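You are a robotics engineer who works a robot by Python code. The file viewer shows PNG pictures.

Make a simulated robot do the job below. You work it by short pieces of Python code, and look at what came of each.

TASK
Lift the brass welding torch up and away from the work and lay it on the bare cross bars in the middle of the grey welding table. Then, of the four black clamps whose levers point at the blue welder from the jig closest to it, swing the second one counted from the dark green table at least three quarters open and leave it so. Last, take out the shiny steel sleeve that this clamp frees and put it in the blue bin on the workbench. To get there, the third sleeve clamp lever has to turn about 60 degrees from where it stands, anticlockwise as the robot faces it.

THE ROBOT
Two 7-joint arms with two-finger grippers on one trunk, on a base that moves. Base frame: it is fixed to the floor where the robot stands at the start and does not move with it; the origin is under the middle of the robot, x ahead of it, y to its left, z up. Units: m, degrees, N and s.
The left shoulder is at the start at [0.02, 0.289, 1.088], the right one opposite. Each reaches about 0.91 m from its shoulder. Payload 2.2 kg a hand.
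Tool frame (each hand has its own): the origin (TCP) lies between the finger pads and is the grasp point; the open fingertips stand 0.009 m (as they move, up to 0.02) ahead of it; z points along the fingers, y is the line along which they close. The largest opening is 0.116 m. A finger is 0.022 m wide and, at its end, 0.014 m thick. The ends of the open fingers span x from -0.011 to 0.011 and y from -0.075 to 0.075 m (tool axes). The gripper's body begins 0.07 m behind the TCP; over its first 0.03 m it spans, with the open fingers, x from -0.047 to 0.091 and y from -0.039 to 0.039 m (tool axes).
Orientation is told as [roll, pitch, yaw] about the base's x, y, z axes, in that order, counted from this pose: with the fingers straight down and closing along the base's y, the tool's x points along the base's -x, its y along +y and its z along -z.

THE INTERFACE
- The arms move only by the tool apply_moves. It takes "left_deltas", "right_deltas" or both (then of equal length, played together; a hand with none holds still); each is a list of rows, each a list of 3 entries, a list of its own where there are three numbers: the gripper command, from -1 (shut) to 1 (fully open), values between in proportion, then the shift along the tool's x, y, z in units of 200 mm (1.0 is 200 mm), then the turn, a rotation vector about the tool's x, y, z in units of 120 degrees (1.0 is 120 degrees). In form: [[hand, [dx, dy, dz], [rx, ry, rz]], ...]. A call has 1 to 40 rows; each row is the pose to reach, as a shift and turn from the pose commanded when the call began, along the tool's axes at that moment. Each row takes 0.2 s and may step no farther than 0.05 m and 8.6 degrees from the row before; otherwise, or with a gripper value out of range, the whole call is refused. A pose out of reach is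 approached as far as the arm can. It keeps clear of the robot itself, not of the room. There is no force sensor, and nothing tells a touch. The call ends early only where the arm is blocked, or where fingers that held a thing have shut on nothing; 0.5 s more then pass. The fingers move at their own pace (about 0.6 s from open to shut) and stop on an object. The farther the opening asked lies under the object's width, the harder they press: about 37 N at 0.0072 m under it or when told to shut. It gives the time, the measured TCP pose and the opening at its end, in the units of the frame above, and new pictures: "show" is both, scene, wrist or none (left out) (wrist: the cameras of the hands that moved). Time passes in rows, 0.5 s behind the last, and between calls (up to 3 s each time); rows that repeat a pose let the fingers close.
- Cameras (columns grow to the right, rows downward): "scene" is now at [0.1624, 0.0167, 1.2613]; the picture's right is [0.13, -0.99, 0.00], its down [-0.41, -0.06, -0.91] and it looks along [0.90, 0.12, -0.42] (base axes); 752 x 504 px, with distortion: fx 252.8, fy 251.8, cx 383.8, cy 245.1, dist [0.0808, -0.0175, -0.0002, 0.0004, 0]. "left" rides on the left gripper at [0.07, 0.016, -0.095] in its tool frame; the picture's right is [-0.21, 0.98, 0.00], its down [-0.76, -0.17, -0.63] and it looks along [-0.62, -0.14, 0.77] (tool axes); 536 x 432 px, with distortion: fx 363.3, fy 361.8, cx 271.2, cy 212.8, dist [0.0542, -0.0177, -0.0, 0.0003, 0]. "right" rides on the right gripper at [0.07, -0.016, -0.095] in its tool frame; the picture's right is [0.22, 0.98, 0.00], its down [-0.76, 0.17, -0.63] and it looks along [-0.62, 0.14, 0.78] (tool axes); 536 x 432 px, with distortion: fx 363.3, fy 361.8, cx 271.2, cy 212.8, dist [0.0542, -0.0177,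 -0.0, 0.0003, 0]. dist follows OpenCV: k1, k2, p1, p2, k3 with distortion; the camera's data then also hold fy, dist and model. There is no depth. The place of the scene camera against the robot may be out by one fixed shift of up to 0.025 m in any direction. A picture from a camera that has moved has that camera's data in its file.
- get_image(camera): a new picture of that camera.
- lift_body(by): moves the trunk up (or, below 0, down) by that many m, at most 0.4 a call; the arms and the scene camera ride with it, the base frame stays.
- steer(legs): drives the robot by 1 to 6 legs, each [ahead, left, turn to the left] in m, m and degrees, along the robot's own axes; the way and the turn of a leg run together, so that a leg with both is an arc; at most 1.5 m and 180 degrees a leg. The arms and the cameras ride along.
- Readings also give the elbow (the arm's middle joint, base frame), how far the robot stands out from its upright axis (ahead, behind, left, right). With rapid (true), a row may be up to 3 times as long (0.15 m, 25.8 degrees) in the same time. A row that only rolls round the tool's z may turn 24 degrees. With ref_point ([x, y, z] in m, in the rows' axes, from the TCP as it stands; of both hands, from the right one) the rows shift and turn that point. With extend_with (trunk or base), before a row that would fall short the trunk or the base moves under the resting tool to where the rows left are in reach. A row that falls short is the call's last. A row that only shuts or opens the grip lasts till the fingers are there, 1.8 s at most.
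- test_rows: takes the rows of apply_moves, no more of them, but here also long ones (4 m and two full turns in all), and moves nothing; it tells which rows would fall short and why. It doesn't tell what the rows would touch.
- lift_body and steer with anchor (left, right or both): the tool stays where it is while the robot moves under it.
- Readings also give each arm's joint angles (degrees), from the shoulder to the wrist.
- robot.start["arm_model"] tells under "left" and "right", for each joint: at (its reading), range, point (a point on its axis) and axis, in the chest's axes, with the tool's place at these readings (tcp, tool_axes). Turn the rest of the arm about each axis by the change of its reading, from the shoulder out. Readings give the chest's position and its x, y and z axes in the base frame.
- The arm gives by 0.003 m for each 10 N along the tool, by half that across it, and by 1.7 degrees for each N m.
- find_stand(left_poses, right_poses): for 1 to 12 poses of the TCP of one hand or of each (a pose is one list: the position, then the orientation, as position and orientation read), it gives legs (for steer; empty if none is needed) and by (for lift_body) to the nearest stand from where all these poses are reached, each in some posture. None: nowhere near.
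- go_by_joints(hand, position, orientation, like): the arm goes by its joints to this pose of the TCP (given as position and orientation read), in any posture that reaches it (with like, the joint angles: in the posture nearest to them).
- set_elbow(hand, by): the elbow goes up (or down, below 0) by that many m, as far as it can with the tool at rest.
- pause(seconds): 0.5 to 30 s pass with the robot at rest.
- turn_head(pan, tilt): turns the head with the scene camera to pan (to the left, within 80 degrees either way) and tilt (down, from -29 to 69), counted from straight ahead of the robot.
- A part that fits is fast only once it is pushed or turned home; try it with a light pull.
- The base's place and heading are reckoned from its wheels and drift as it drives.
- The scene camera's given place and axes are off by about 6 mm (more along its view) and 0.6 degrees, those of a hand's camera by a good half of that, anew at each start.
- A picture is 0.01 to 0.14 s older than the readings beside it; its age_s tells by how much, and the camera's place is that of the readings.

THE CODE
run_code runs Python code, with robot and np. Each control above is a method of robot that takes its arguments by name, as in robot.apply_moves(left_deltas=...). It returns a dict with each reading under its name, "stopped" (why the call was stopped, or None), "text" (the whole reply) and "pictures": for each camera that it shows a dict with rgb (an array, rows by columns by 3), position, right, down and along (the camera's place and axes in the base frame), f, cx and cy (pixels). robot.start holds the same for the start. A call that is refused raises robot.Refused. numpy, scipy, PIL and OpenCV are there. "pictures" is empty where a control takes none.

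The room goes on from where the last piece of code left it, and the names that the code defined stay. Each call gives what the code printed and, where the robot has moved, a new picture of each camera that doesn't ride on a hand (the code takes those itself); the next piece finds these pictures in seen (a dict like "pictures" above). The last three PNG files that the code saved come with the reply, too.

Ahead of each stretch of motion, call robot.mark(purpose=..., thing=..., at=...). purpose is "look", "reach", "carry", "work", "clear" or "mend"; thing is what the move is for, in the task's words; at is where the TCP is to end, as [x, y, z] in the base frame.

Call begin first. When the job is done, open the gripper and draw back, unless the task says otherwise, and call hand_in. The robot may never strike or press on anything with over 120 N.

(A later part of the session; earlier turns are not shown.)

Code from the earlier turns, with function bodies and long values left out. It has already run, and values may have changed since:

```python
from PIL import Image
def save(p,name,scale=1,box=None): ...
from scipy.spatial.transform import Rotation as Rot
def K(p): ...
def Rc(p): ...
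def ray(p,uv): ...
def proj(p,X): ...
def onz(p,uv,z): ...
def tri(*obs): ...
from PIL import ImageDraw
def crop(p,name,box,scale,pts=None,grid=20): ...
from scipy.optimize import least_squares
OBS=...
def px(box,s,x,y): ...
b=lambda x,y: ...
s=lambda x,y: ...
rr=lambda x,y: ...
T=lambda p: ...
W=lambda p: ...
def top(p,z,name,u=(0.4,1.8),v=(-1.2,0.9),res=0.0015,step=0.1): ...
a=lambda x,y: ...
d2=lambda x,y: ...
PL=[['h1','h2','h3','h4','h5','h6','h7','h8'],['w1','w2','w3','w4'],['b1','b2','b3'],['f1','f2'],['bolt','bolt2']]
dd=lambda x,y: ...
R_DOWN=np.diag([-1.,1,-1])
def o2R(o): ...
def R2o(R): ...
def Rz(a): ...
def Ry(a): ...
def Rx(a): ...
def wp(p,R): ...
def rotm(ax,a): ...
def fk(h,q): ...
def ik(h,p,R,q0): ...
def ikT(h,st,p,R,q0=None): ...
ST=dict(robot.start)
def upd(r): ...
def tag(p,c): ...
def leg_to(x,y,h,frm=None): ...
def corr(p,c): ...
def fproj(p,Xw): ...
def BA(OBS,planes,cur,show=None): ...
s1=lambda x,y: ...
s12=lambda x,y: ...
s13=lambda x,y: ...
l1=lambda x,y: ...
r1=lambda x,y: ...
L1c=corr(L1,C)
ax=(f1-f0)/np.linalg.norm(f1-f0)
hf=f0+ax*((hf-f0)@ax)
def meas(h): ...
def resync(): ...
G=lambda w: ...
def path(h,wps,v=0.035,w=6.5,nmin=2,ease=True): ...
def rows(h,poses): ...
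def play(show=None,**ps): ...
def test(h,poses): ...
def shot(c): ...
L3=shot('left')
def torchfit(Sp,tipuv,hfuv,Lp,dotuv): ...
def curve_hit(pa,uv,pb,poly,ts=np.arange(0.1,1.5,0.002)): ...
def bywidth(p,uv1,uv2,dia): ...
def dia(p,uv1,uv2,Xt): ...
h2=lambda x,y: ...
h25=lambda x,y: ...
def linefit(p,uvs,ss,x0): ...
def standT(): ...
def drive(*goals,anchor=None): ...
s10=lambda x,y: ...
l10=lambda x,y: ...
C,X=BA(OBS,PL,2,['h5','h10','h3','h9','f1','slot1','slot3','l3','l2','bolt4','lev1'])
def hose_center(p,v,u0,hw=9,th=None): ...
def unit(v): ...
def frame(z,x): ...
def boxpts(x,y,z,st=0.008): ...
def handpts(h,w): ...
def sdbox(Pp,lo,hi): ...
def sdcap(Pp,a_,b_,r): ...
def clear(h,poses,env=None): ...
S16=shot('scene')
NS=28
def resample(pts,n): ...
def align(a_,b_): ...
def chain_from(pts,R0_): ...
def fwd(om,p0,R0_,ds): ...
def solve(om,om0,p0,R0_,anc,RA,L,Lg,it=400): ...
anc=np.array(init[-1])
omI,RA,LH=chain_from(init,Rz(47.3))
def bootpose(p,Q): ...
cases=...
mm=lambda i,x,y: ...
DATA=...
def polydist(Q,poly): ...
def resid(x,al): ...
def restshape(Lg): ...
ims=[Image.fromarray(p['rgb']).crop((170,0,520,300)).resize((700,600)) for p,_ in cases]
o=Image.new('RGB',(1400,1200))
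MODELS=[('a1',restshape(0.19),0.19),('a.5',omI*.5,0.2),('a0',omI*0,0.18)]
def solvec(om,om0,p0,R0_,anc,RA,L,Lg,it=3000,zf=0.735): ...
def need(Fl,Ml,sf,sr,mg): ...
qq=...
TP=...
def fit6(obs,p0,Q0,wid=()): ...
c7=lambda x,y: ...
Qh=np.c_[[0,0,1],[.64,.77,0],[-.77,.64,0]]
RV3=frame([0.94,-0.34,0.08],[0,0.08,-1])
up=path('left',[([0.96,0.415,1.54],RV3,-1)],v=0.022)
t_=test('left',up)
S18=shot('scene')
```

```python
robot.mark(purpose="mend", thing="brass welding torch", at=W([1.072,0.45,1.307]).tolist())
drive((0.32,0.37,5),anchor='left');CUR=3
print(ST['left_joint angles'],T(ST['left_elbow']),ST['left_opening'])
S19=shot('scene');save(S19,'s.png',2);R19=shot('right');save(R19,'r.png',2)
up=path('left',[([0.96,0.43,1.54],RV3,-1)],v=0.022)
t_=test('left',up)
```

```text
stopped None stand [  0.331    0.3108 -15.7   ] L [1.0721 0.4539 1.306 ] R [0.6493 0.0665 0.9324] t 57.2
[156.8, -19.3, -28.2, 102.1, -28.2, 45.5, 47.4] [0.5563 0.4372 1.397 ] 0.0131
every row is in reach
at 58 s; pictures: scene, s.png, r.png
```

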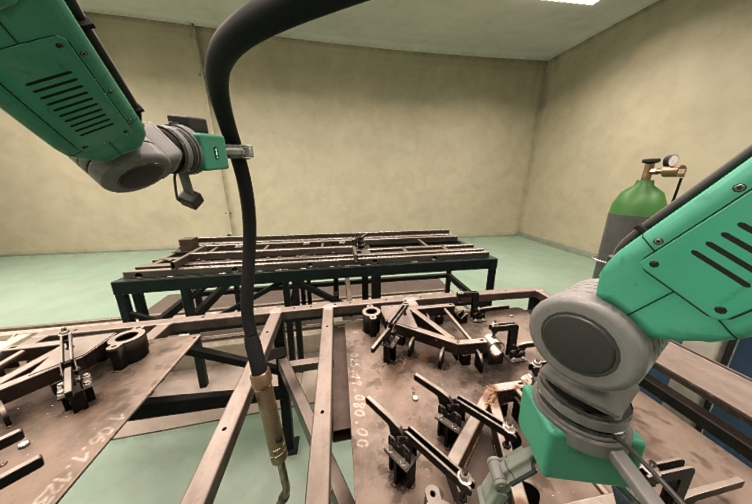

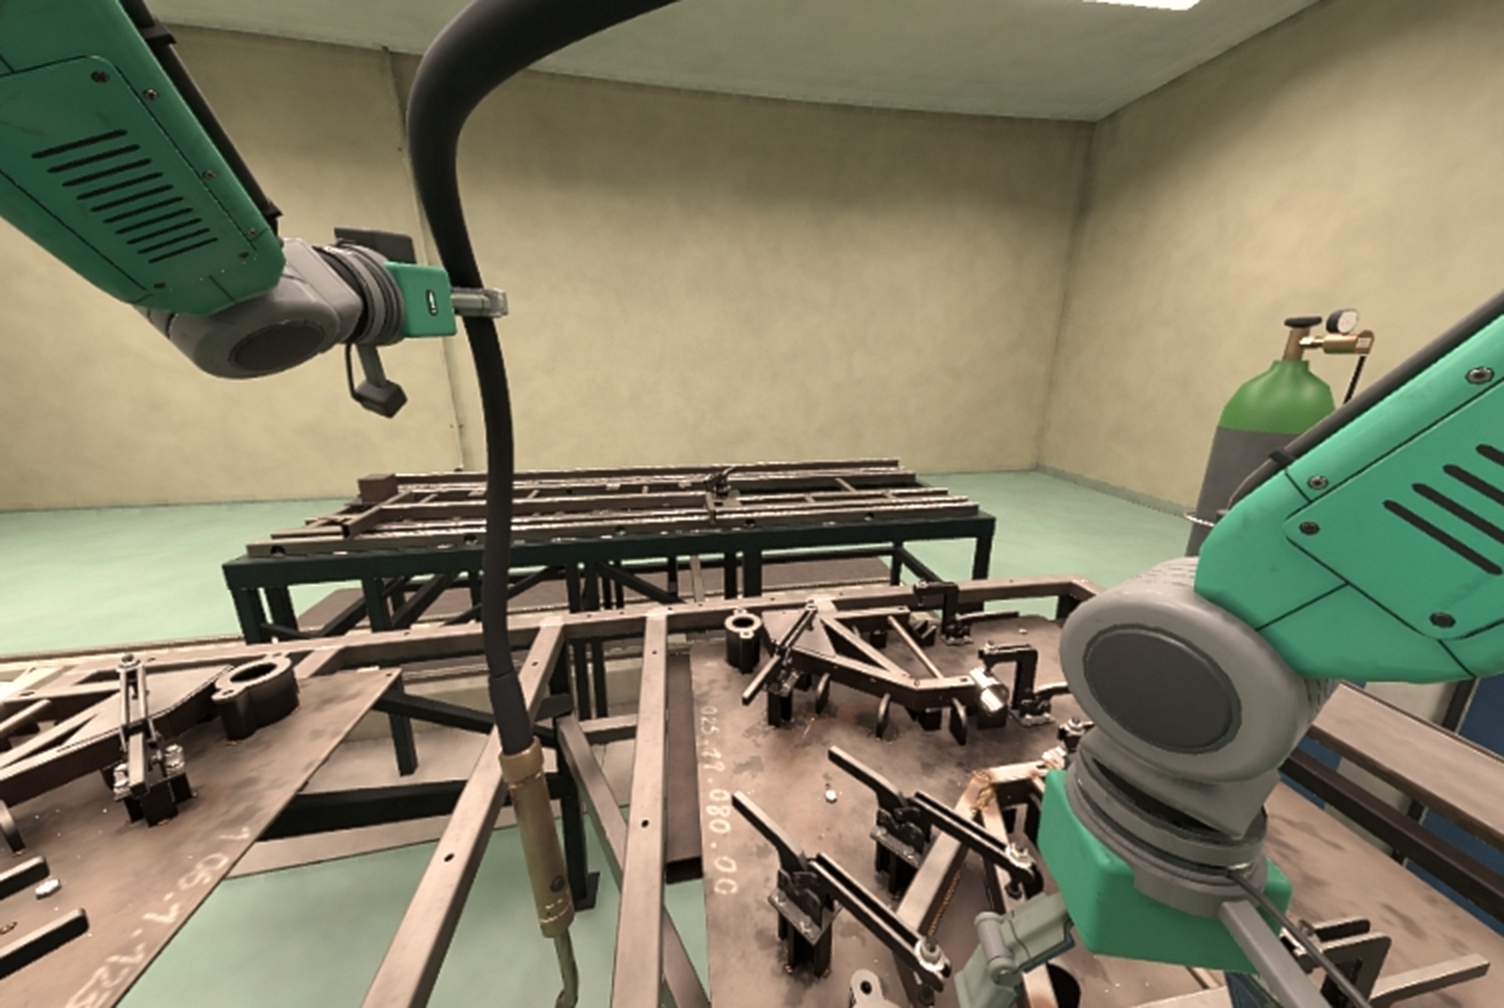

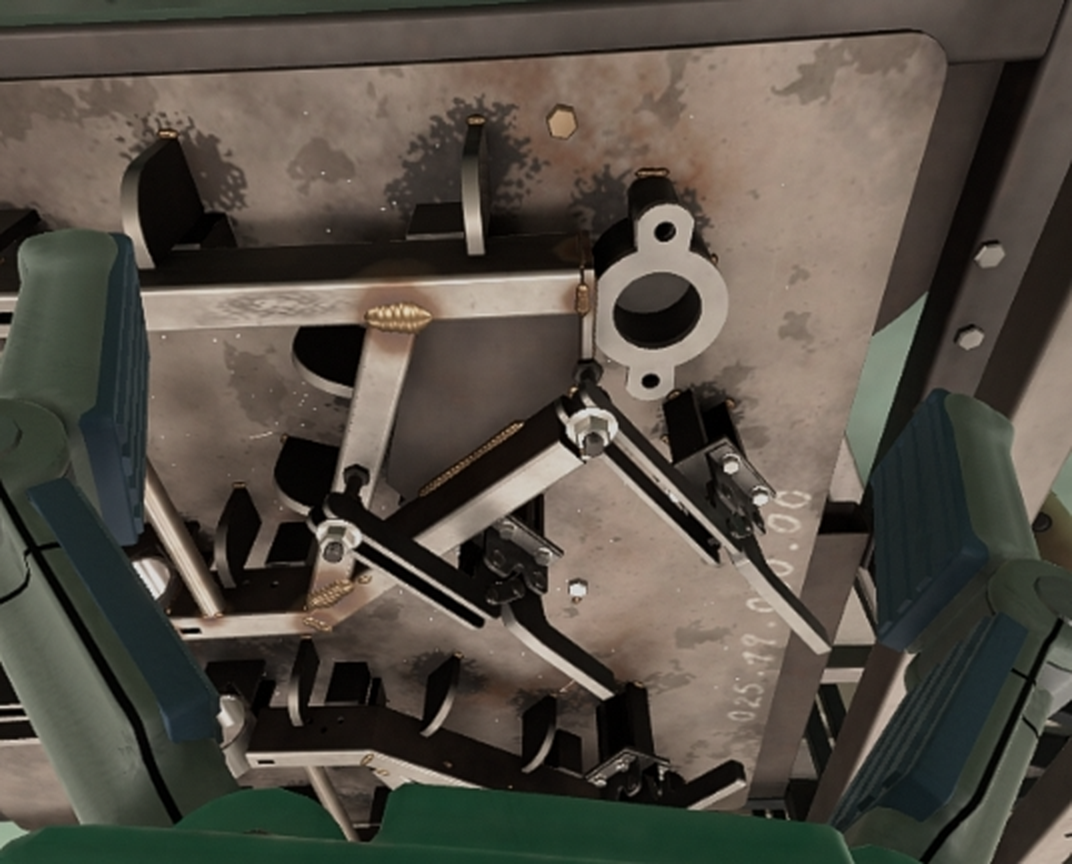

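```python
print(ST['text'][-400:])
r=upd(robot.set_elbow(hand='left',by=0.04));print(r['stopped'],ST['left_joint angles'],T(ST['left_elbow']),r['text'][-200:])
resync();print(meas('left')[0])
```

```text
nt angles: [155.5, 0.7, 25.0, 126.1, -19.9, -33.1, 39.6]
right_elbow: [0.4348, -0.102, 1.4068]
trunk travel left (down, up): [-0.231, 0.259]
robot x, y, heading: [0.3892, 0.2338, -27.9]
stands out: [0.697, 0.3, 0.408, 0.351]
chest position: [0.3997, 0.2344, 1.0853]
chest axes: [[0.885, -0.4656, -0.0061], [0.4656, 0.885, -0.0026], [0.0066, -0.0005, 1.0]]
head pan, tilt: [4.9, 15.0]
cut short: leg 1
None [161.7, -6.6, -14.8, 102.3, -22.6, 40.0, 25.6] [0.5573 0.5148 1.4197] ]
stands out: [0.698, 0.3, 0.404, 0.351]
chest position: [0.3997, 0.2344, 1.0848]
chest axes: [[0.8848, -0.4658, -0.006], [0.4658, 0.8849, -0.0026], [0.0066, -0.0005, 1.0]]
head pan, tilt: [4.9, 15.0]
[1.0724 0.4544 1.3061]
at 60 s; pictures: scene
```

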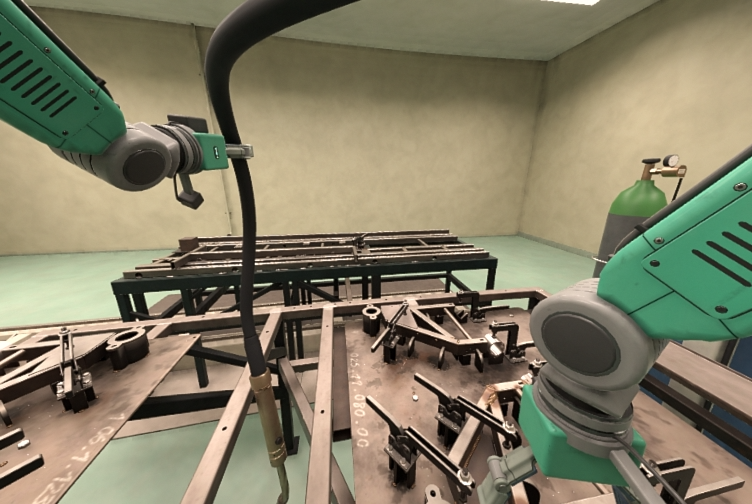

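```python
r=drive((0.325,0.34,3),anchor='left')
print(r['text'][-60:],ST['left_joint angles'],T(ST['left_elbow']),ST['left_opening'])
RV3=frame([0.88,-0.47,0.08],[0,0.08,-1])
up=path('left',[([0.96,0.425,1.54],RV3,-1)],v=0.022)
t_=test('left',up)
S19=shot('scene');save(S19,'s.png',2);R19=shot('right');save(R19,'r.png',2)
```

```text
stopped None stand [0.327  0.3411 2.9   ] L [1.0726 0.453  1.307 ] R [0.7068 0.2086 0.9322] t 65.5
0.0005], [0.0067, -0.0006, 1.0]]
head pan, tilt: [4.9, 15.0] [149.4, -16.5, 1.4, 77.5, -21.4, 30.2, 28.5] [0.5368 0.5391 1.368 ] 0.0128
every row is in reach
at 66 s; pictures: scene, s.png, r.png
```

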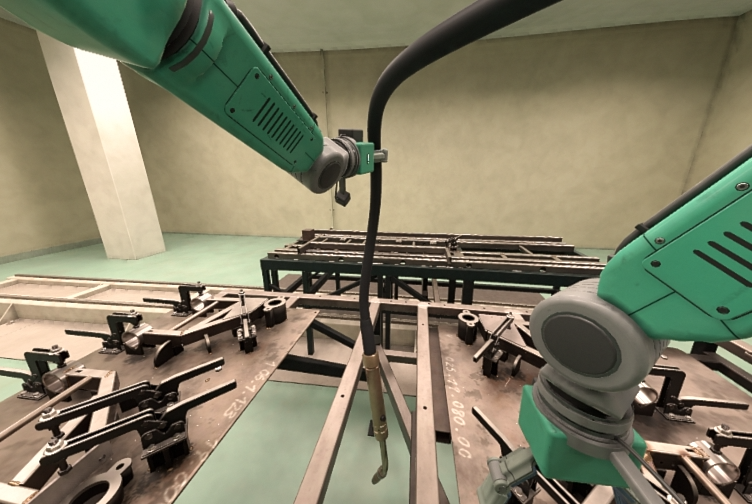

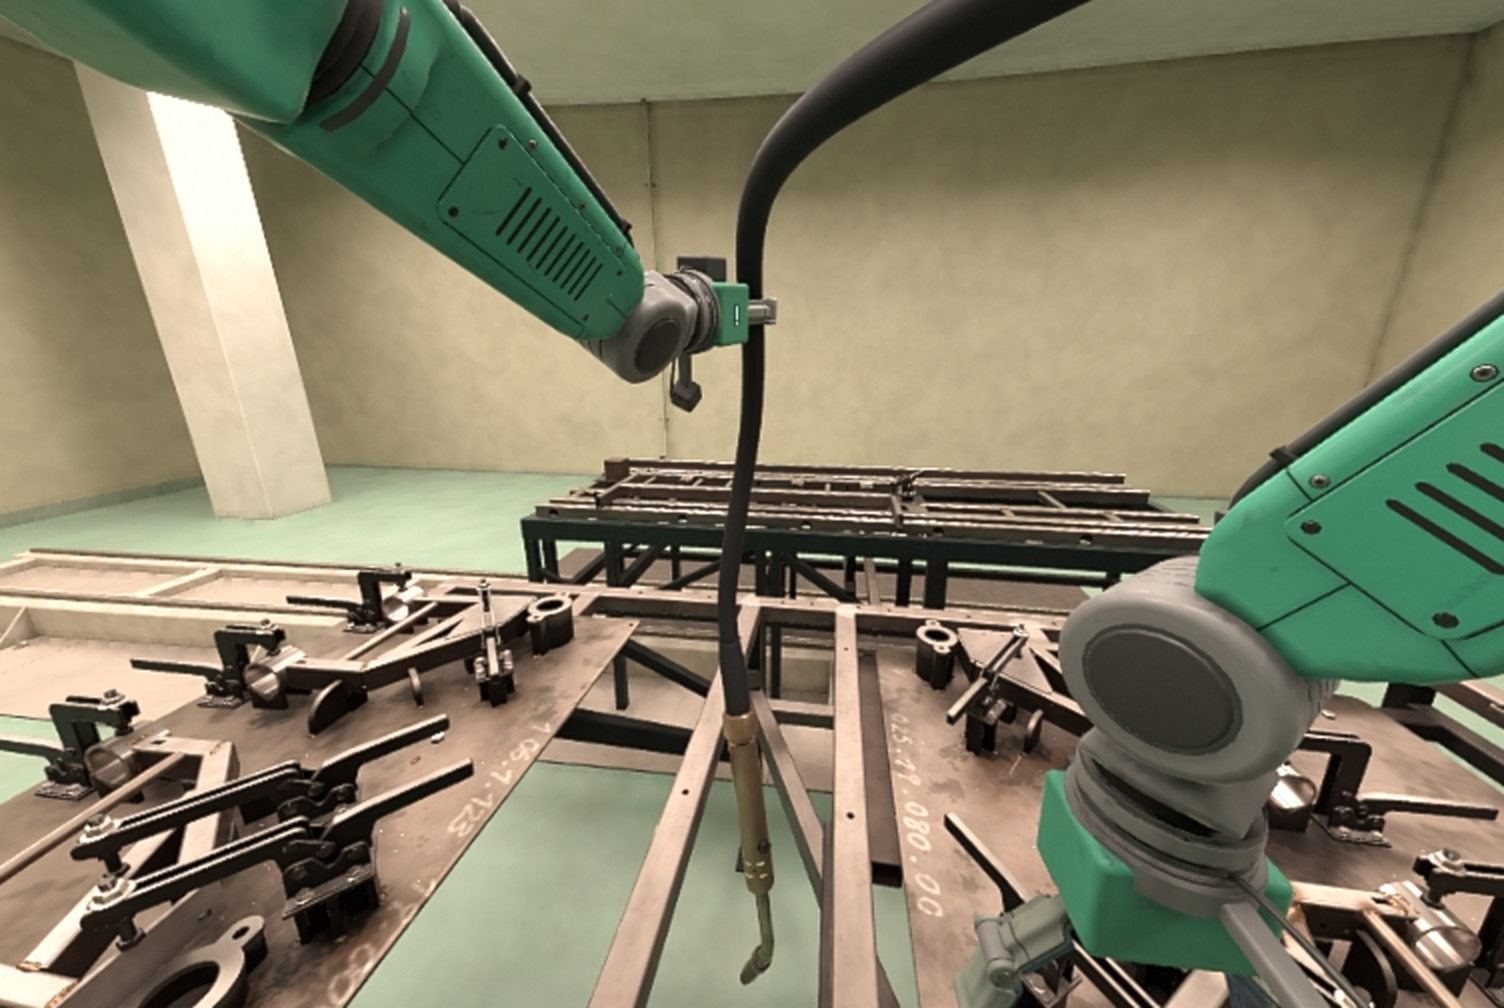

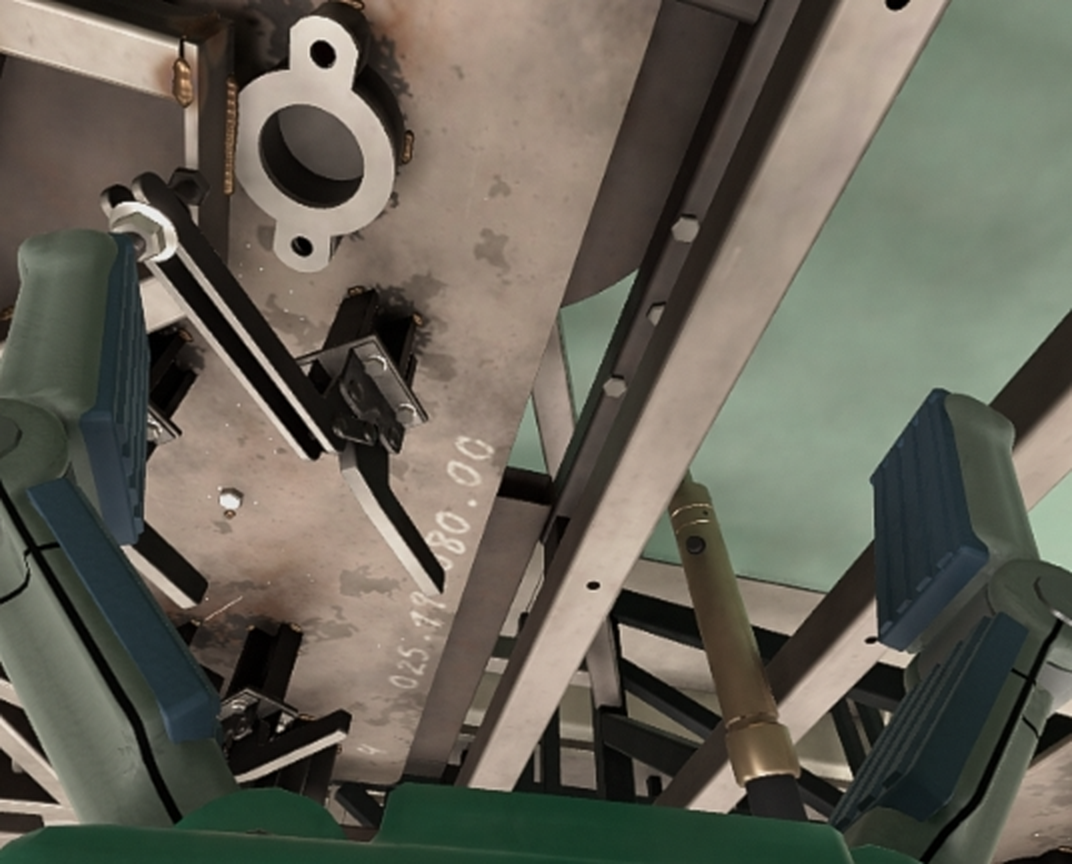

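```python
s19=lambda x,y:(S19,h2(x,y));r19=lambda x,y:(R19,h2(x,y))
OBS['h5']+=[s19(850,815),r19(594,585)];OBS['h10']+=[s19(686,792),r19(871,640)];OBS['f1'].append(r19(322,53));OBS['f2'].append(r19(301,246))
OBS['bolt3'].append(r19(230,500));OBS['b1'].append(r19(685,229));OBS['b3'].append(r19(614,386));OBS['lev1']+=[s19(951,816),r19(437,592)];OBS['l2'].append(s19(1493,809));OBS['h9'].append(s19(845,648))
C,X=BA(OBS,PL,3,['h5','h10','h3','h2','h9','f1','lev1','bolt','cb1'])
hfp,Qh=fit6([(S19,'be',h2(729,642)),(S19,'c1',h2(738,713)),(S19,'hf',h2(760,886)),(S19,'bend',h2(768,943)),(S19,'tip',h2(745,980)),(R19,'c1',h2(768,774)),(R19,'hf',h2(688,493))],np.array([1.07,.45,.55]),Qh)
RR=frame([np.cos(.15),np.sin(.15),0],[0,0,-1])
preR=path('right',[([0.835,0.40,0.92],RR,G(0.085))],w=7.5);print(len(preR))
t_=test('right',preR+[(np.array([0.95,0.42,0.92]),RR,0),(np.array([0.88,0.42,0.89]),Rz(8)@Ry(-45)@R_DOWN,0),(np.array([0.82,0.42,0.85]),Rz(10)@R_DOWN,0),(np.array([0.89,0.44,0.82]),Rz(65)@R_DOWN,0),(np.array([0.89,0.44,0.74]),Rz(65)@R_DOWN,0)])
clear('right',preR)
```

```text
cost 545.0189546427493 386
[[0.005, 0.0014, -0.0054], [-0.0029, 0.0066, -0.0027], [-0.0003, 0.0021, -0.0017], [0.001, 0.0001, -0.0072], [-0.0033, -0.0026, 0.0001], [-0.0031, 0.0053, -0.0023], [-0.0036, 0.0011, -0.0145], [-0.0015, -0.0119, 0.0078], [0.0018, -0.0139, 0.0085], [0.0015, -0.0181, 0.0162]]
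h5 [0.9977 0.3248 0.7188] [0.0024 0.0021 0.0023] [0.1, 0.5, 0.2, 0.5, 0.2, 0.3, 0.4, 0.5, 0.5]
h10 [0.9992 0.5299 0.7189] [0.0026 0.0019 0.0024] [0.8, 1.1, 0.7, 0.9, 1.3]
h3 [0.65   0.3224 0.7186] [0.002  0.0021 0.0024] [0.2, 0.6, 0.5, 0.1, 0.3, 0.2]
h2 [0.6475 0.5299 0.7186] [0.0023 0.002  0.0024] [0.3, 0.8, 0.3, 0.9, 0.2]
h9 [1.3507 0.3263 0.7187] [0.0039 0.0026 0.0024] [0.6, 0.3, 0.5]
f1 [0.7341 0.1176 0.6863] [0.002  0.0024 0.0025] [0.3, 0.1, 0.4, 0.2, 0.4, 0.8, 1.3]
lev1 [0.9778 0.2197 0.762 ] [0.0024 0.0023 0.0024] [0.3, 0.6, 0.4, 0.3, 1.3, 1.0, 1.8, 1.0]
bolt [0.6944 0.07   0.6433] [0.002  0.0027 0.0025] [0.1, 0.5, 0.4, 0.2, 0.2]
cb1 [0.8683 0.1614 0.7125] [0.0021 0.0025 0.0029] [0.2, 0.1]
hf [1.0377 0.4384 0.5486] axis [0.2073 0.1701 0.9634] lat [ 0.5866  0.768  -0.2618] tip [1.0451 0.4663 0.355 ] res [ 0.2 -1.9  0.5 -2.4  1.2 -2.4  0.4 -2.  -0.4 -0.3  0.8 -1.3  1.  -5.3
 -0.6 -0.2 -0. ]
14
every row is in reach
{'rbar': (0.098, 13), 'lbar': (0.1486, 13), 'farlever': (0.3262, 13), 'lev1': (0.1465, 0), 'lev': (0.2494, 0), 'lplate': (0.3337, 13)}
at 68 s; pictures: scene
```

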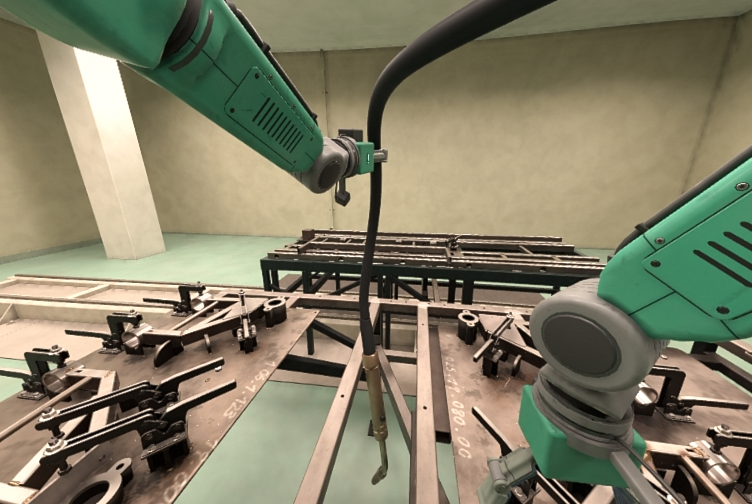

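```python
OBS['l2'].pop();C,X=BA(OBS,PL,3,['h5','h10','h3','h2'])
def same(h,wps,n):
    return path(h,wps,v=10,w=1000,nmin=n)
robot.mark(purpose="mend", thing="brass welding torch", at=W([0.95,0.43,0.91]).tolist())
n=17
play(left=same('left',[([0.96,0.42,1.535],RV3,-1)],n),right=same('right',[([0.835,0.405,0.92],RR,G(0.085))],n))
print(T(ST['left_elbow']),T(ST['right_elbow']))
S20=shot('scene');save(S20,'s.png',2);R20=shot('right');save(R20,'r.png',2);L20=shot('left');save(L20,'l.png',1)
```

```text
cost 81.30736484772389 384
[[0.0058, 0.0023, -0.005], [-0.0033, 0.0056, -0.0031], [-0.0002, 0.0027, -0.002], [0.0, 0.0007, -0.0084], [-0.0023, -0.0031, 0.0006], [-0.0059, 0.0042, 0.0003], [-0.0021, 0.0015, -0.0128], [-0.0023, -0.0027, -0.0016], [0.0009, -0.0044, -0.0006], [0.0003, -0.0042, 0.0031]]
h5 [0.9985 0.3249 0.7195] [0.0024 0.0019 0.0024] [0.1, 0.4, 0.3, 0.5, 0.4, 0.4, 0.3, 0.6, 0.1]
h10 [1.0012 0.5299 0.7197] [0.0026 0.0017 0.0024] [1.1, 0.8, 0.7, 0.6, 0.7]
h3 [0.6511 0.3255 0.7194] [0.0021 0.0019 0.0024] [0.2, 0.6, 0.4, 0.1, 0.5, 0.4]
h2 [0.6503 0.533  0.7194] [0.0024 0.0018 0.0024] [0.3, 0.7, 0.2, 0.8, 0.3]
left at [0.9599 0.4225 1.535 ] err mm [-0.1  2.5  0. ] rot err [-0.1 -1.2  0.2] open 0.0128 [157.3, 8.8, 44.4, 64.5, -49.1, -8.5, 21.2]
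right at [0.8314 0.4054 0.9204] err mm [-3.6  0.4  0.4] rot err [0.2 0.1 0. ] open 0.0836 [114.7, -17.2, 41.9, 112.8, -155.7, -100.0, 150.3]
stopped: None t 73.5 chest [0.3994, 0.2648, 1.0861]
[0.4894 0.6746 1.4107] [0.6762 0.2008 1.2074]
at 74 s; pictures: scene, s.png, r.png, l.png
```

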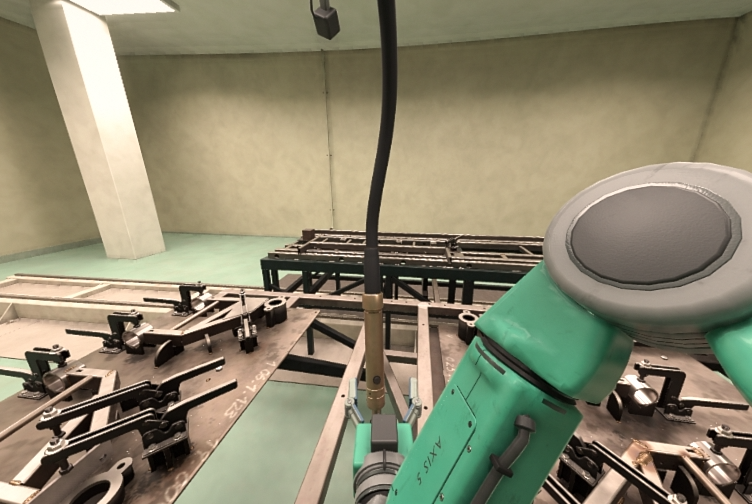

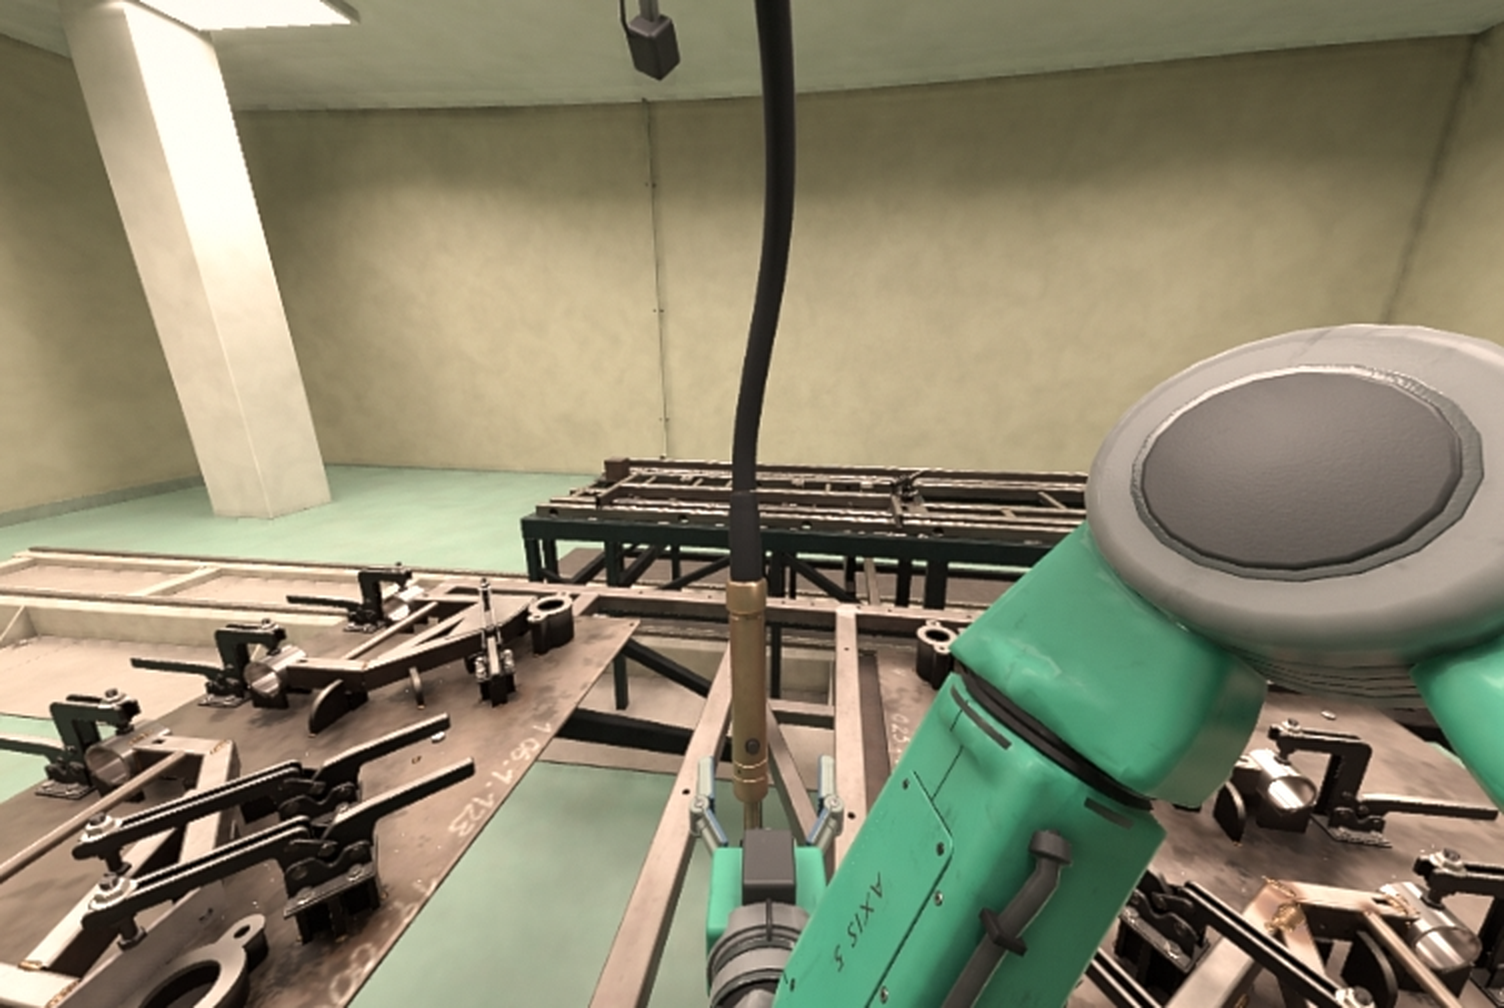

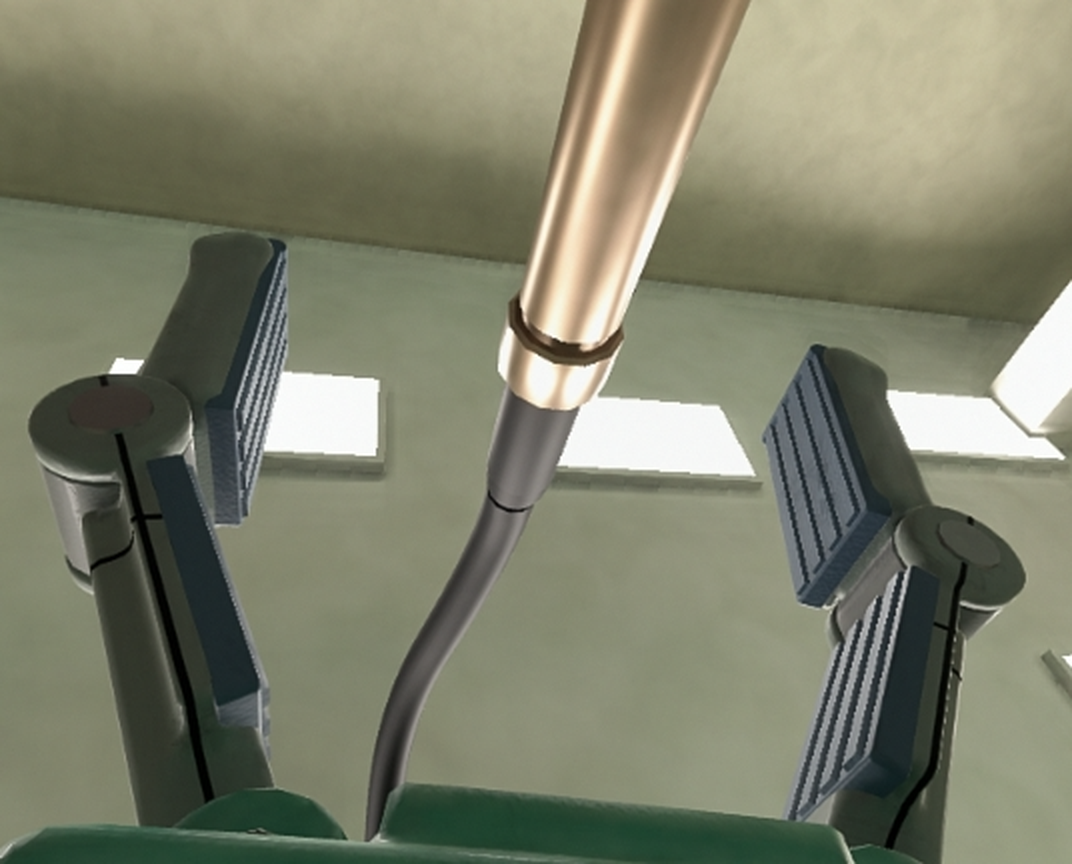

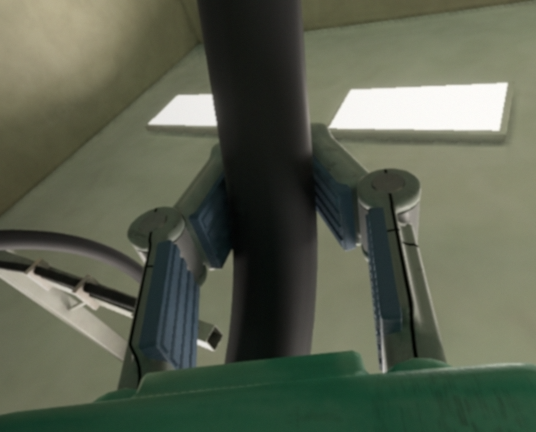

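```python
def brass_cols(p,v):
    row=p['rgb'][v].astype(float);m=np.where((row[:,0]-row[:,1])/(row[:,0]+1)>0.12)[0];return m.min(),m.max()
print(brass_cols(R20,20))
for i in range(6):
    R21=shot('right');print(brass_cols(R21,20),brass_cols(R21,120))
S21=shot('scene');crop(S21,'s.png',(330,230,430,420),6);save(R21,'r.png',2)
```

```text
(np.int64(290), np.int64(364))
(np.int64(286), np.int64(359)) (np.int64(271), np.int64(315))
(np.int64(285), np.int64(357)) (np.int64(270), np.int64(314))
(np.int64(282), np.int64(353)) (np.int64(268), np.int64(311))
(np.int64(280), np.int64(352)) (np.int64(267), np.int64(310))
(np.int64(278), np.int64(350)) (np.int64(265), np.int64(308))
(np.int64(276), np.int64(346)) (np.int64(264), np.int64(306))
at 78 s; pictures: s.png, r.png
```

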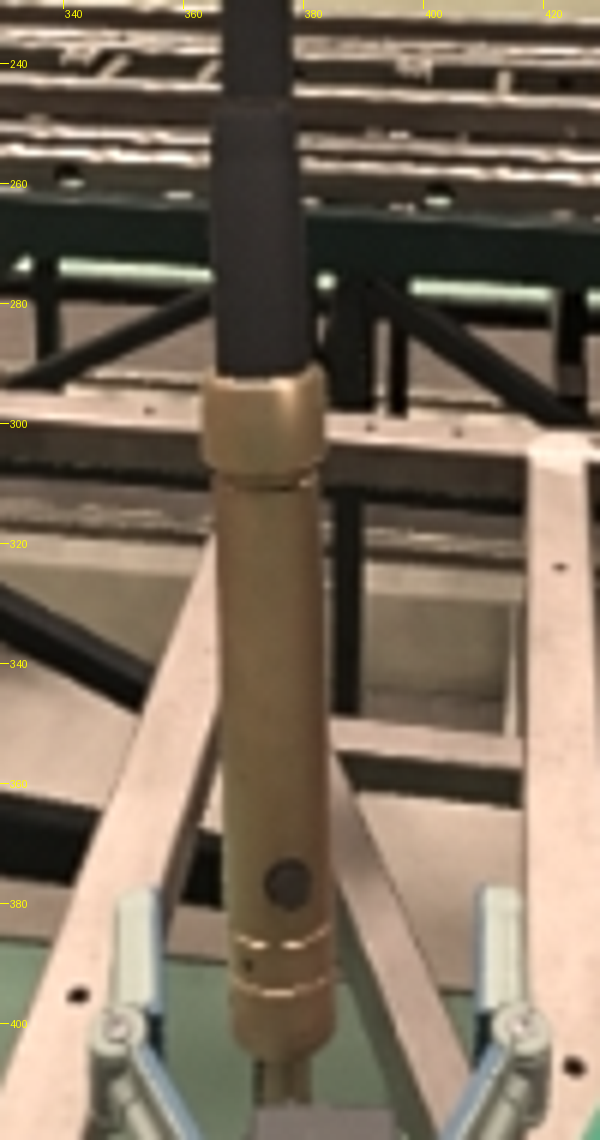

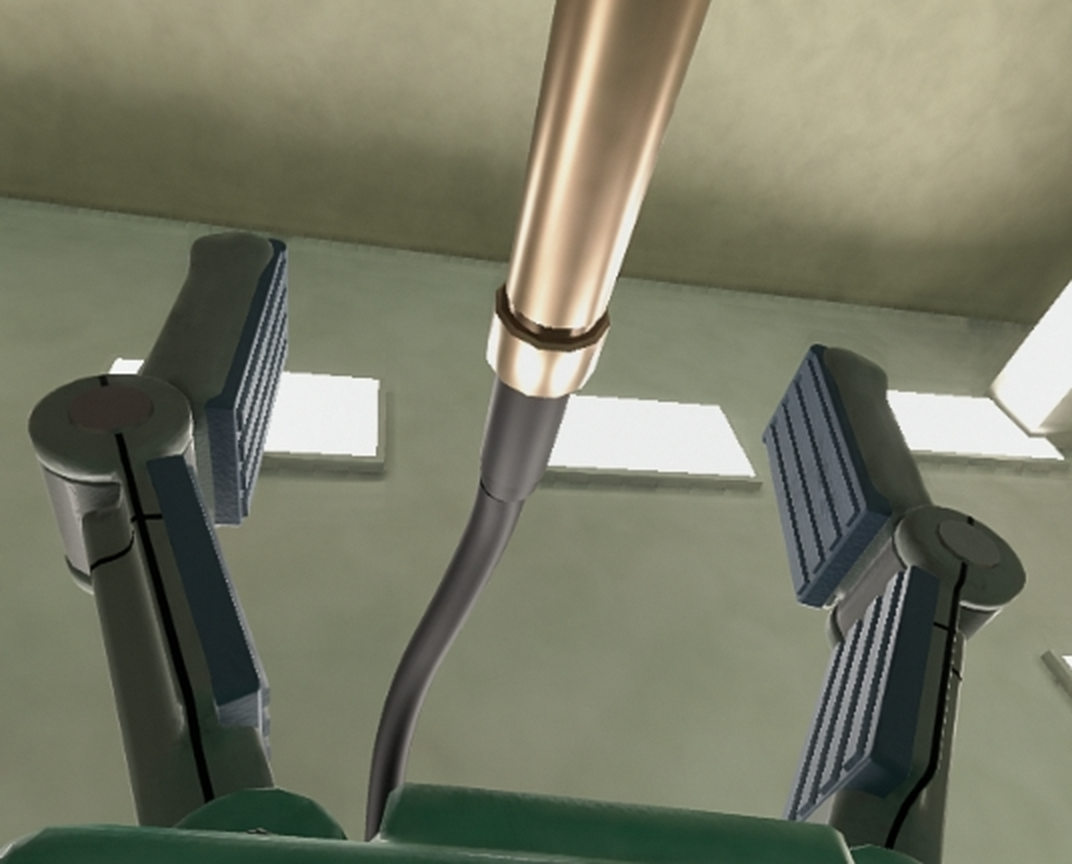

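```python
c6=lambda x,y:px((330,230),6,x,y)
TP['trig']=[0.052,-0.026,0]
hfp,Qh=fit6([(S21,'be',c6(256,103)),(S21,'c1',c6(264,368)),(S21,'c0',c6(267,452)),(S21,'hf',c6(283,1022)),(S21,'trig',c6(289,884)),(R21,'c1',h2(541,352)),(R21,'be',h2(505,483)),(R21,'c0',h2(553,308))],np.array([.93,.42,.78]),Qh)
print(hfp+Qh[:,0]*.13)
def hpos(p):
    out=[]
    for v in (20,120):
        a_,b_=brass_cols(p,v);o,d1=ray(corr(p,C),(a_-.5,v));_,d2=ray(corr(p,C),(b_+.5,v));out.append((a_,b_))
    return out
for i in range(18):
    r=robot.get_image(camera='right');p=tag(r['pictures']['right'],'R');p['st']=CUR
    im=p['rgb'].astype(float);m=((im[...,0]-im[...,1])/(im[...,0]+1)>0.12)[130:230,230:330];vv,uu=np.nonzero(m)
    print(r.get('time'),hpos(p),vv.max()+130)
```

```text
hf [0.9406 0.4358 0.7888] axis [0.2262 0.0624 0.9721] lat [ 0.8881  0.3998 -0.2324] tip [0.9675 0.4551 0.5959] res [-0.1 -2.  -0.2 -1.6 -0.3  0.2 -0.7 -1.7  0.7  3.7 -1.2  4.   0.6 -1.
  0.6 -3.4  0.2  0.3  0.2]
[0.97   0.4439 0.9152]
None [(np.int64(292), np.int64(365)), (np.int64(275), np.int64(319))] 200
None [(np.int64(292), np.int64(365)), (np.int64(275), np.int64(319))] 200
None [(np.int64(292), np.int64(364)), (np.int64(275), np.int64(319))] 200
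None [(np.int64(292), np.int64(365)), (np.int64(275), np.int64(319))] 200
None [(np.int64(292), np.int64(364)), (np.int64(275), np.int64(319))] 200
None [(np.int64(292), np.int64(365)), (np.int64(275), np.int64(319))] 200
None [(np.int64(292), np.int64(365)), (np.int64(275), np.int64(319))] 200
None [(np.int64(292), np.int64(365)), (np.int64(276), np.int64(319))] 200
None [(np.int64(292), np.int64(365)), (np.int64(275), np.int64(319))] 200
None [(np.int64(292), np.int64(365)), (np.int64(275), np.int64(319))] 200
None [(np.int64(292), np.int64(365)), (np.int64(275), np.int64(319))] 202
None [(np.int64(292), np.int64(365)), (np.int64(275), np.int64(319))] 200
None [(np.int64(292), np.int64(365)), (np.int64(275), np.int64(319))] 200
None [(np.int64(292), np.int64(365)), (np.int64(275), np.int64(319))] 200
None [(np.int64(292), np.int64(365)), (np.int64(275), np.int64(319))] 200
None [(np.int64(292), np.int64(365)), (np.int64(275), np.int64(319))] 200
None [(np.int64(292), np.int64(365)), (np.int64(275), np.int64(319))] 200
None [(np.int64(292), np.int64(365)), (np.int64(275), np.int64(319))] 202
at 80 s; pictures: none, as the robot has not moved
```

```python
R22=shot('right');S22=shot('scene');crop(S22,'s.png',(330,230,430,420),6);crop(R22,'r.png',(220,0,400,280),4)
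pc=corr(R22,C)
def cylinder(pc,e1,e2,r):
    o=pc['position'];n=[]
    for e in (e1,e2):
        n.append(unit(np.cross(ray(pc,e[0])[1],ray(pc,e[1])[1])))
    a_=unit(np.cross(n[0],n[1]));ds=[unit(ray(pc,e[0])[1]-a_*(ray(pc,e[0])[1]@a_)) for e in(e1,e2)]
    an=np.arccos(ds[0]@ds[1])/2;return T(o+unit(ds[0]+ds[1])*r/np.sin(an)),T(a_)
print(cylinder(corr(R20,C),[h2(585,0),h2(522,290)],[h2(750,0),h2(622,318)],0.0185))
```

```text
(array([0.9105, 0.4346, 0.7941]), array([0.2813, 0.0726, 0.9569]))
at 80 s; pictures: s.png, r.png
```

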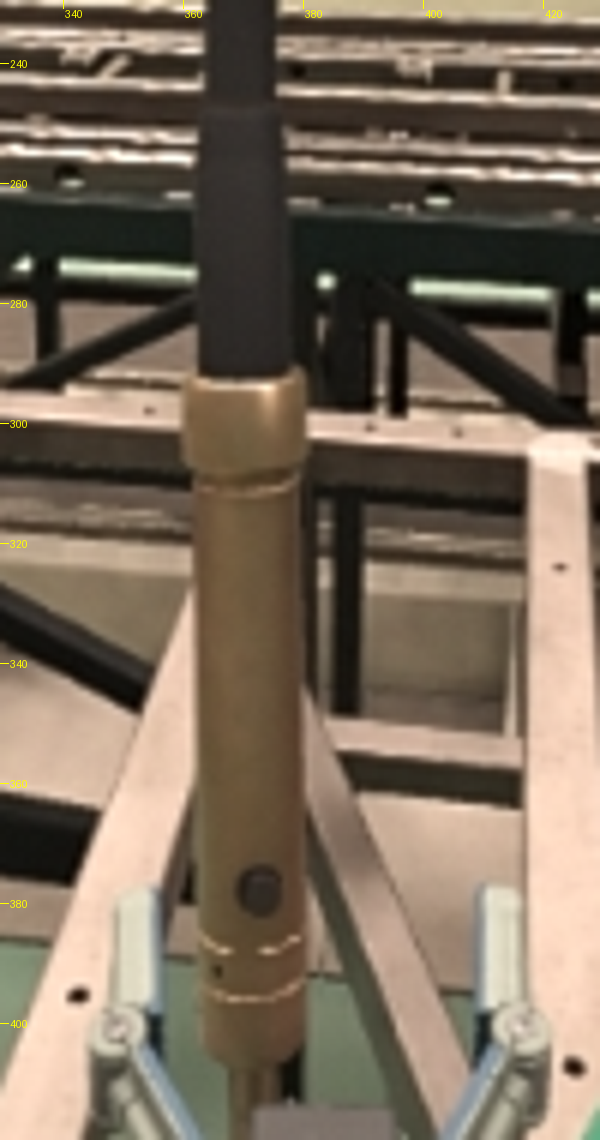

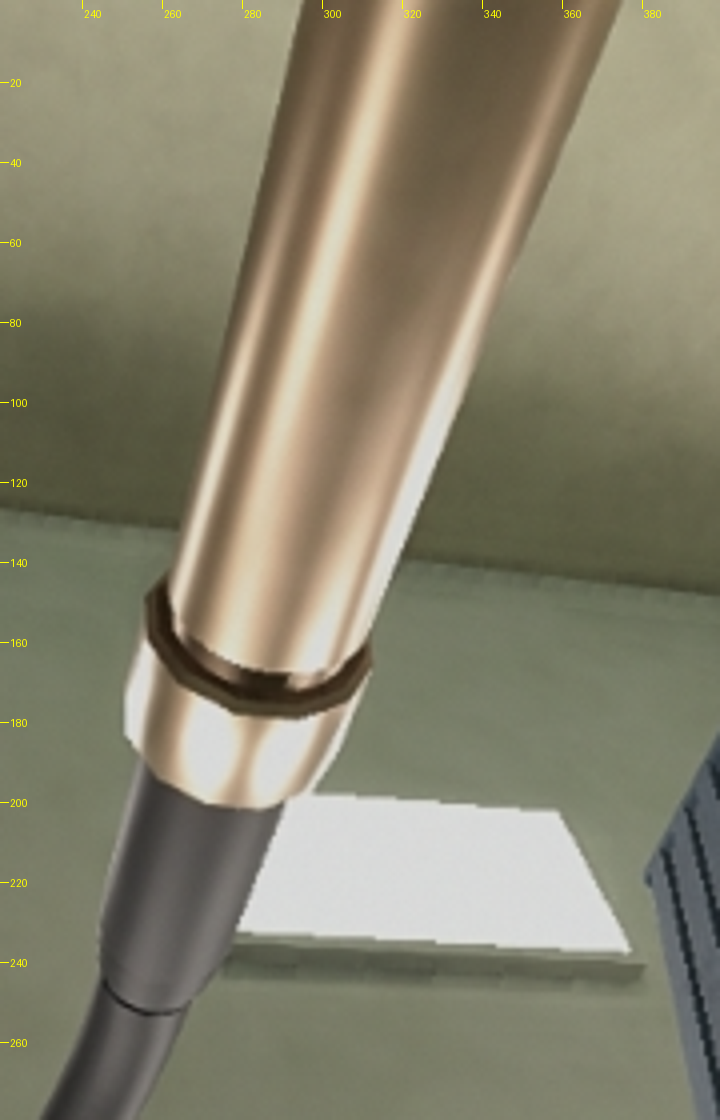

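```python
c4=lambda x,y:px((220,0),4,x,y);sc=corr(S22,C)
for nm,a_,b_,rad in [('c1',(246,378),(222,805),.0225),('c0',(248,474),(247,713),.0225),('be',(240,108),(141,1011),.0145)]:
    q,e=tri((sc,c6(*a_)),(pc,c4(*b_)));print(nm,T(q)+rad*np.array([.95,.2,-.26]),e)
print(bywidth(pc,c4(145,606),c4(373,658),0.045))
for rad in(.018,.019):
    p0,a0=cylinder(pc,[c4(302,0),c4(172,560)],[c4(621,0),c4(374,620)],rad);print(a0,p0+a0*(0.985-p0[2])/a0[2],p0+a0*(0.91-p0[2])/a0[2])
print('L3 check',cylinder(corr(L3,C),[px((0,0),1.5,216,0),px((0,0),1.5,380,430)],[px((0,0),1.5,468,0),px((0,0),1.5,521,420)],.018),dia(L1c,l1(915,581)[1],l1(886,683)[1],hf+ax*.197))
```

```text
c1 [0.9915 0.4573 1.019 ] [0.0004, 0.0004]
c0 [0.9803 0.4539 0.9882] [0.0003, 0.0003]
be [1.0116 0.4609 1.1125] [0.0011, 0.0011]
[0.9778 0.4533 0.9878]
[0.2196 0.0486 0.9744] [0.9603 0.4475 0.985 ] [0.9434 0.4437 0.91  ]
[0.2196 0.0486 0.9744] [0.9707 0.4511 0.985 ] [0.9538 0.4474 0.91  ]
L3 check (array([0.9742, 0.1568, 0.7451]), array([0.6783, 0.7347, 0.005 ])) 0.03700270603060175
at 80 s; pictures: none, as the robot has not moved
```

```python
axh=unit([0.235,0.05,0.97]);RR2=frame([1,0.04,-0.14],-axh);gr=np.array([0.961,0.445,0.914])
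play(right=path('right',[([0.90,0.44,0.92],RR2,G(0.08)),(gr,RR2,G(0.07))],v=0.028))
R23=shot('right');save(R23,'r0.png',1.5)
pc=corr(R23,C);p,R=meas('right')
e=[brass_cols(R23,v) for v in (10,120)]
p0,a0=cylinder(pc,[(e[0][0]-.5,10),(e[1][0]-.5,120)],[(e[0][1]+.5,10),(e[1][1]+.5,120)],.0185);pl=R.T@(p0-p);al=R.T@a0;off=pl-al*pl[0]/al[0];print(e,off,al)
```

```text
right at [0.9593 0.4457 0.9176] err mm [-1.7  0.7  3.6] rot err [-0.2  0.2  0.3] open 0.0673 [110.2, -16.9, 42.7, 85.5, -148.0, -77.0, 134.1]
stopped: None t 83.0 chest [0.3999, 0.2649, 1.0864]
[(np.int64(233), np.int64(475)), (np.int64(226), np.int64(365))] [ 0.     -0.0008  0.036 ] [-0.7558  0.0143  0.6546]
at 83 s; pictures: scene, r0.png
```

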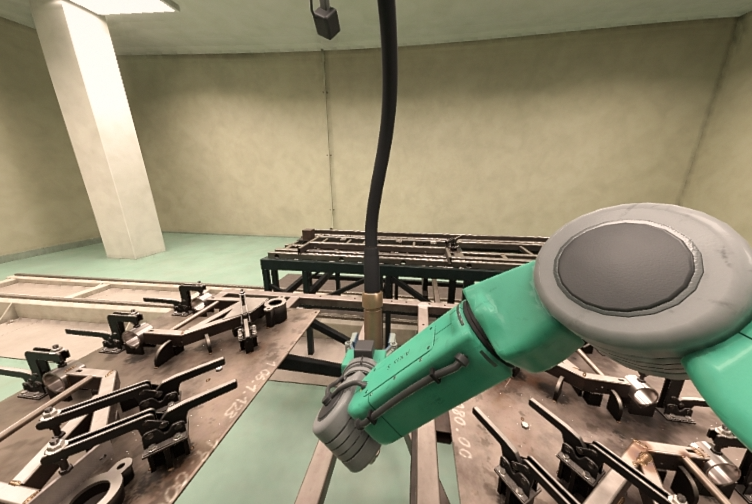

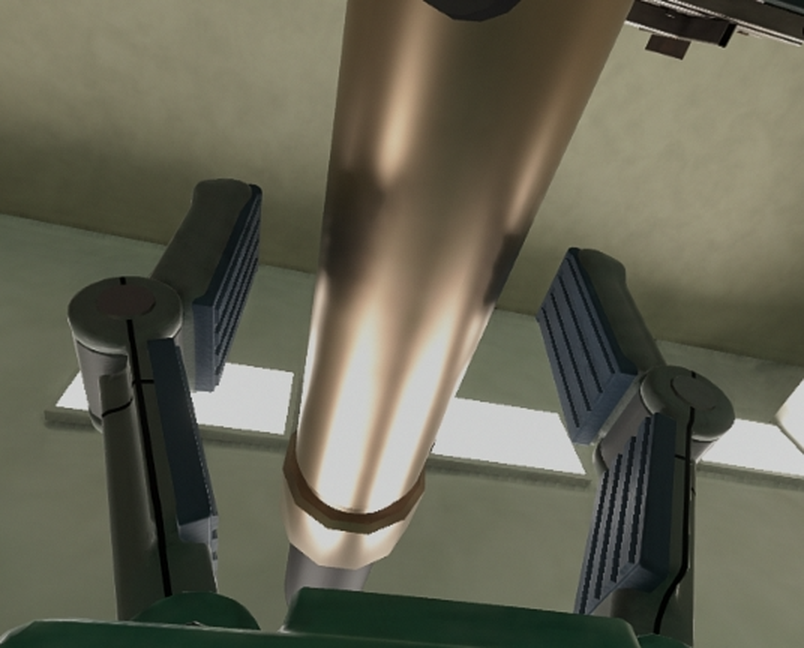

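```python
h15=lambda x,y:px((0,0),1.5,x,y)
def inhand(pic,e1,e2,h='right'):
    p,R=meas(h);p0,a0=cylinder(corr(pic,C),[h15(*q) for q in e1],[h15(*q) for q in e2],.0185);pl=R.T@(p0-p);al=R.T@a0;al=al*-np.sign(al[0]);off=pl-al*pl[0]/al[0]
    print('offset',off,'tilt in hand (rear away +)',np.degrees(np.arcsin(al[2])).round(1),'axis',R@al);return off,al
off,al=inhand(R23,[(347,0),(300,425)],[(634,0),(430,455)])
if abs(off[2])<0.009:
    play(right=[(gr,RR2,-1)])
R24=shot('right');save(R24,'r0.png',1.5)
```

```text
offset [ 0.     -0.0019 -0.0009] tilt in hand (rear away +) 5.7 axis [0.2364 0.0698 0.9692]
right at [0.9589 0.4452 0.9179] err mm [-2.1  0.2  3.9] rot err [0. 0. 0.] open 0.0355 [110.2, -16.8, 42.6, 85.7, -148.2, -77.1, 134.4]
stopped: None t 84.8 chest [0.3998, 0.2649, 1.0864]
at 85 s; pictures: scene, r0.png
```

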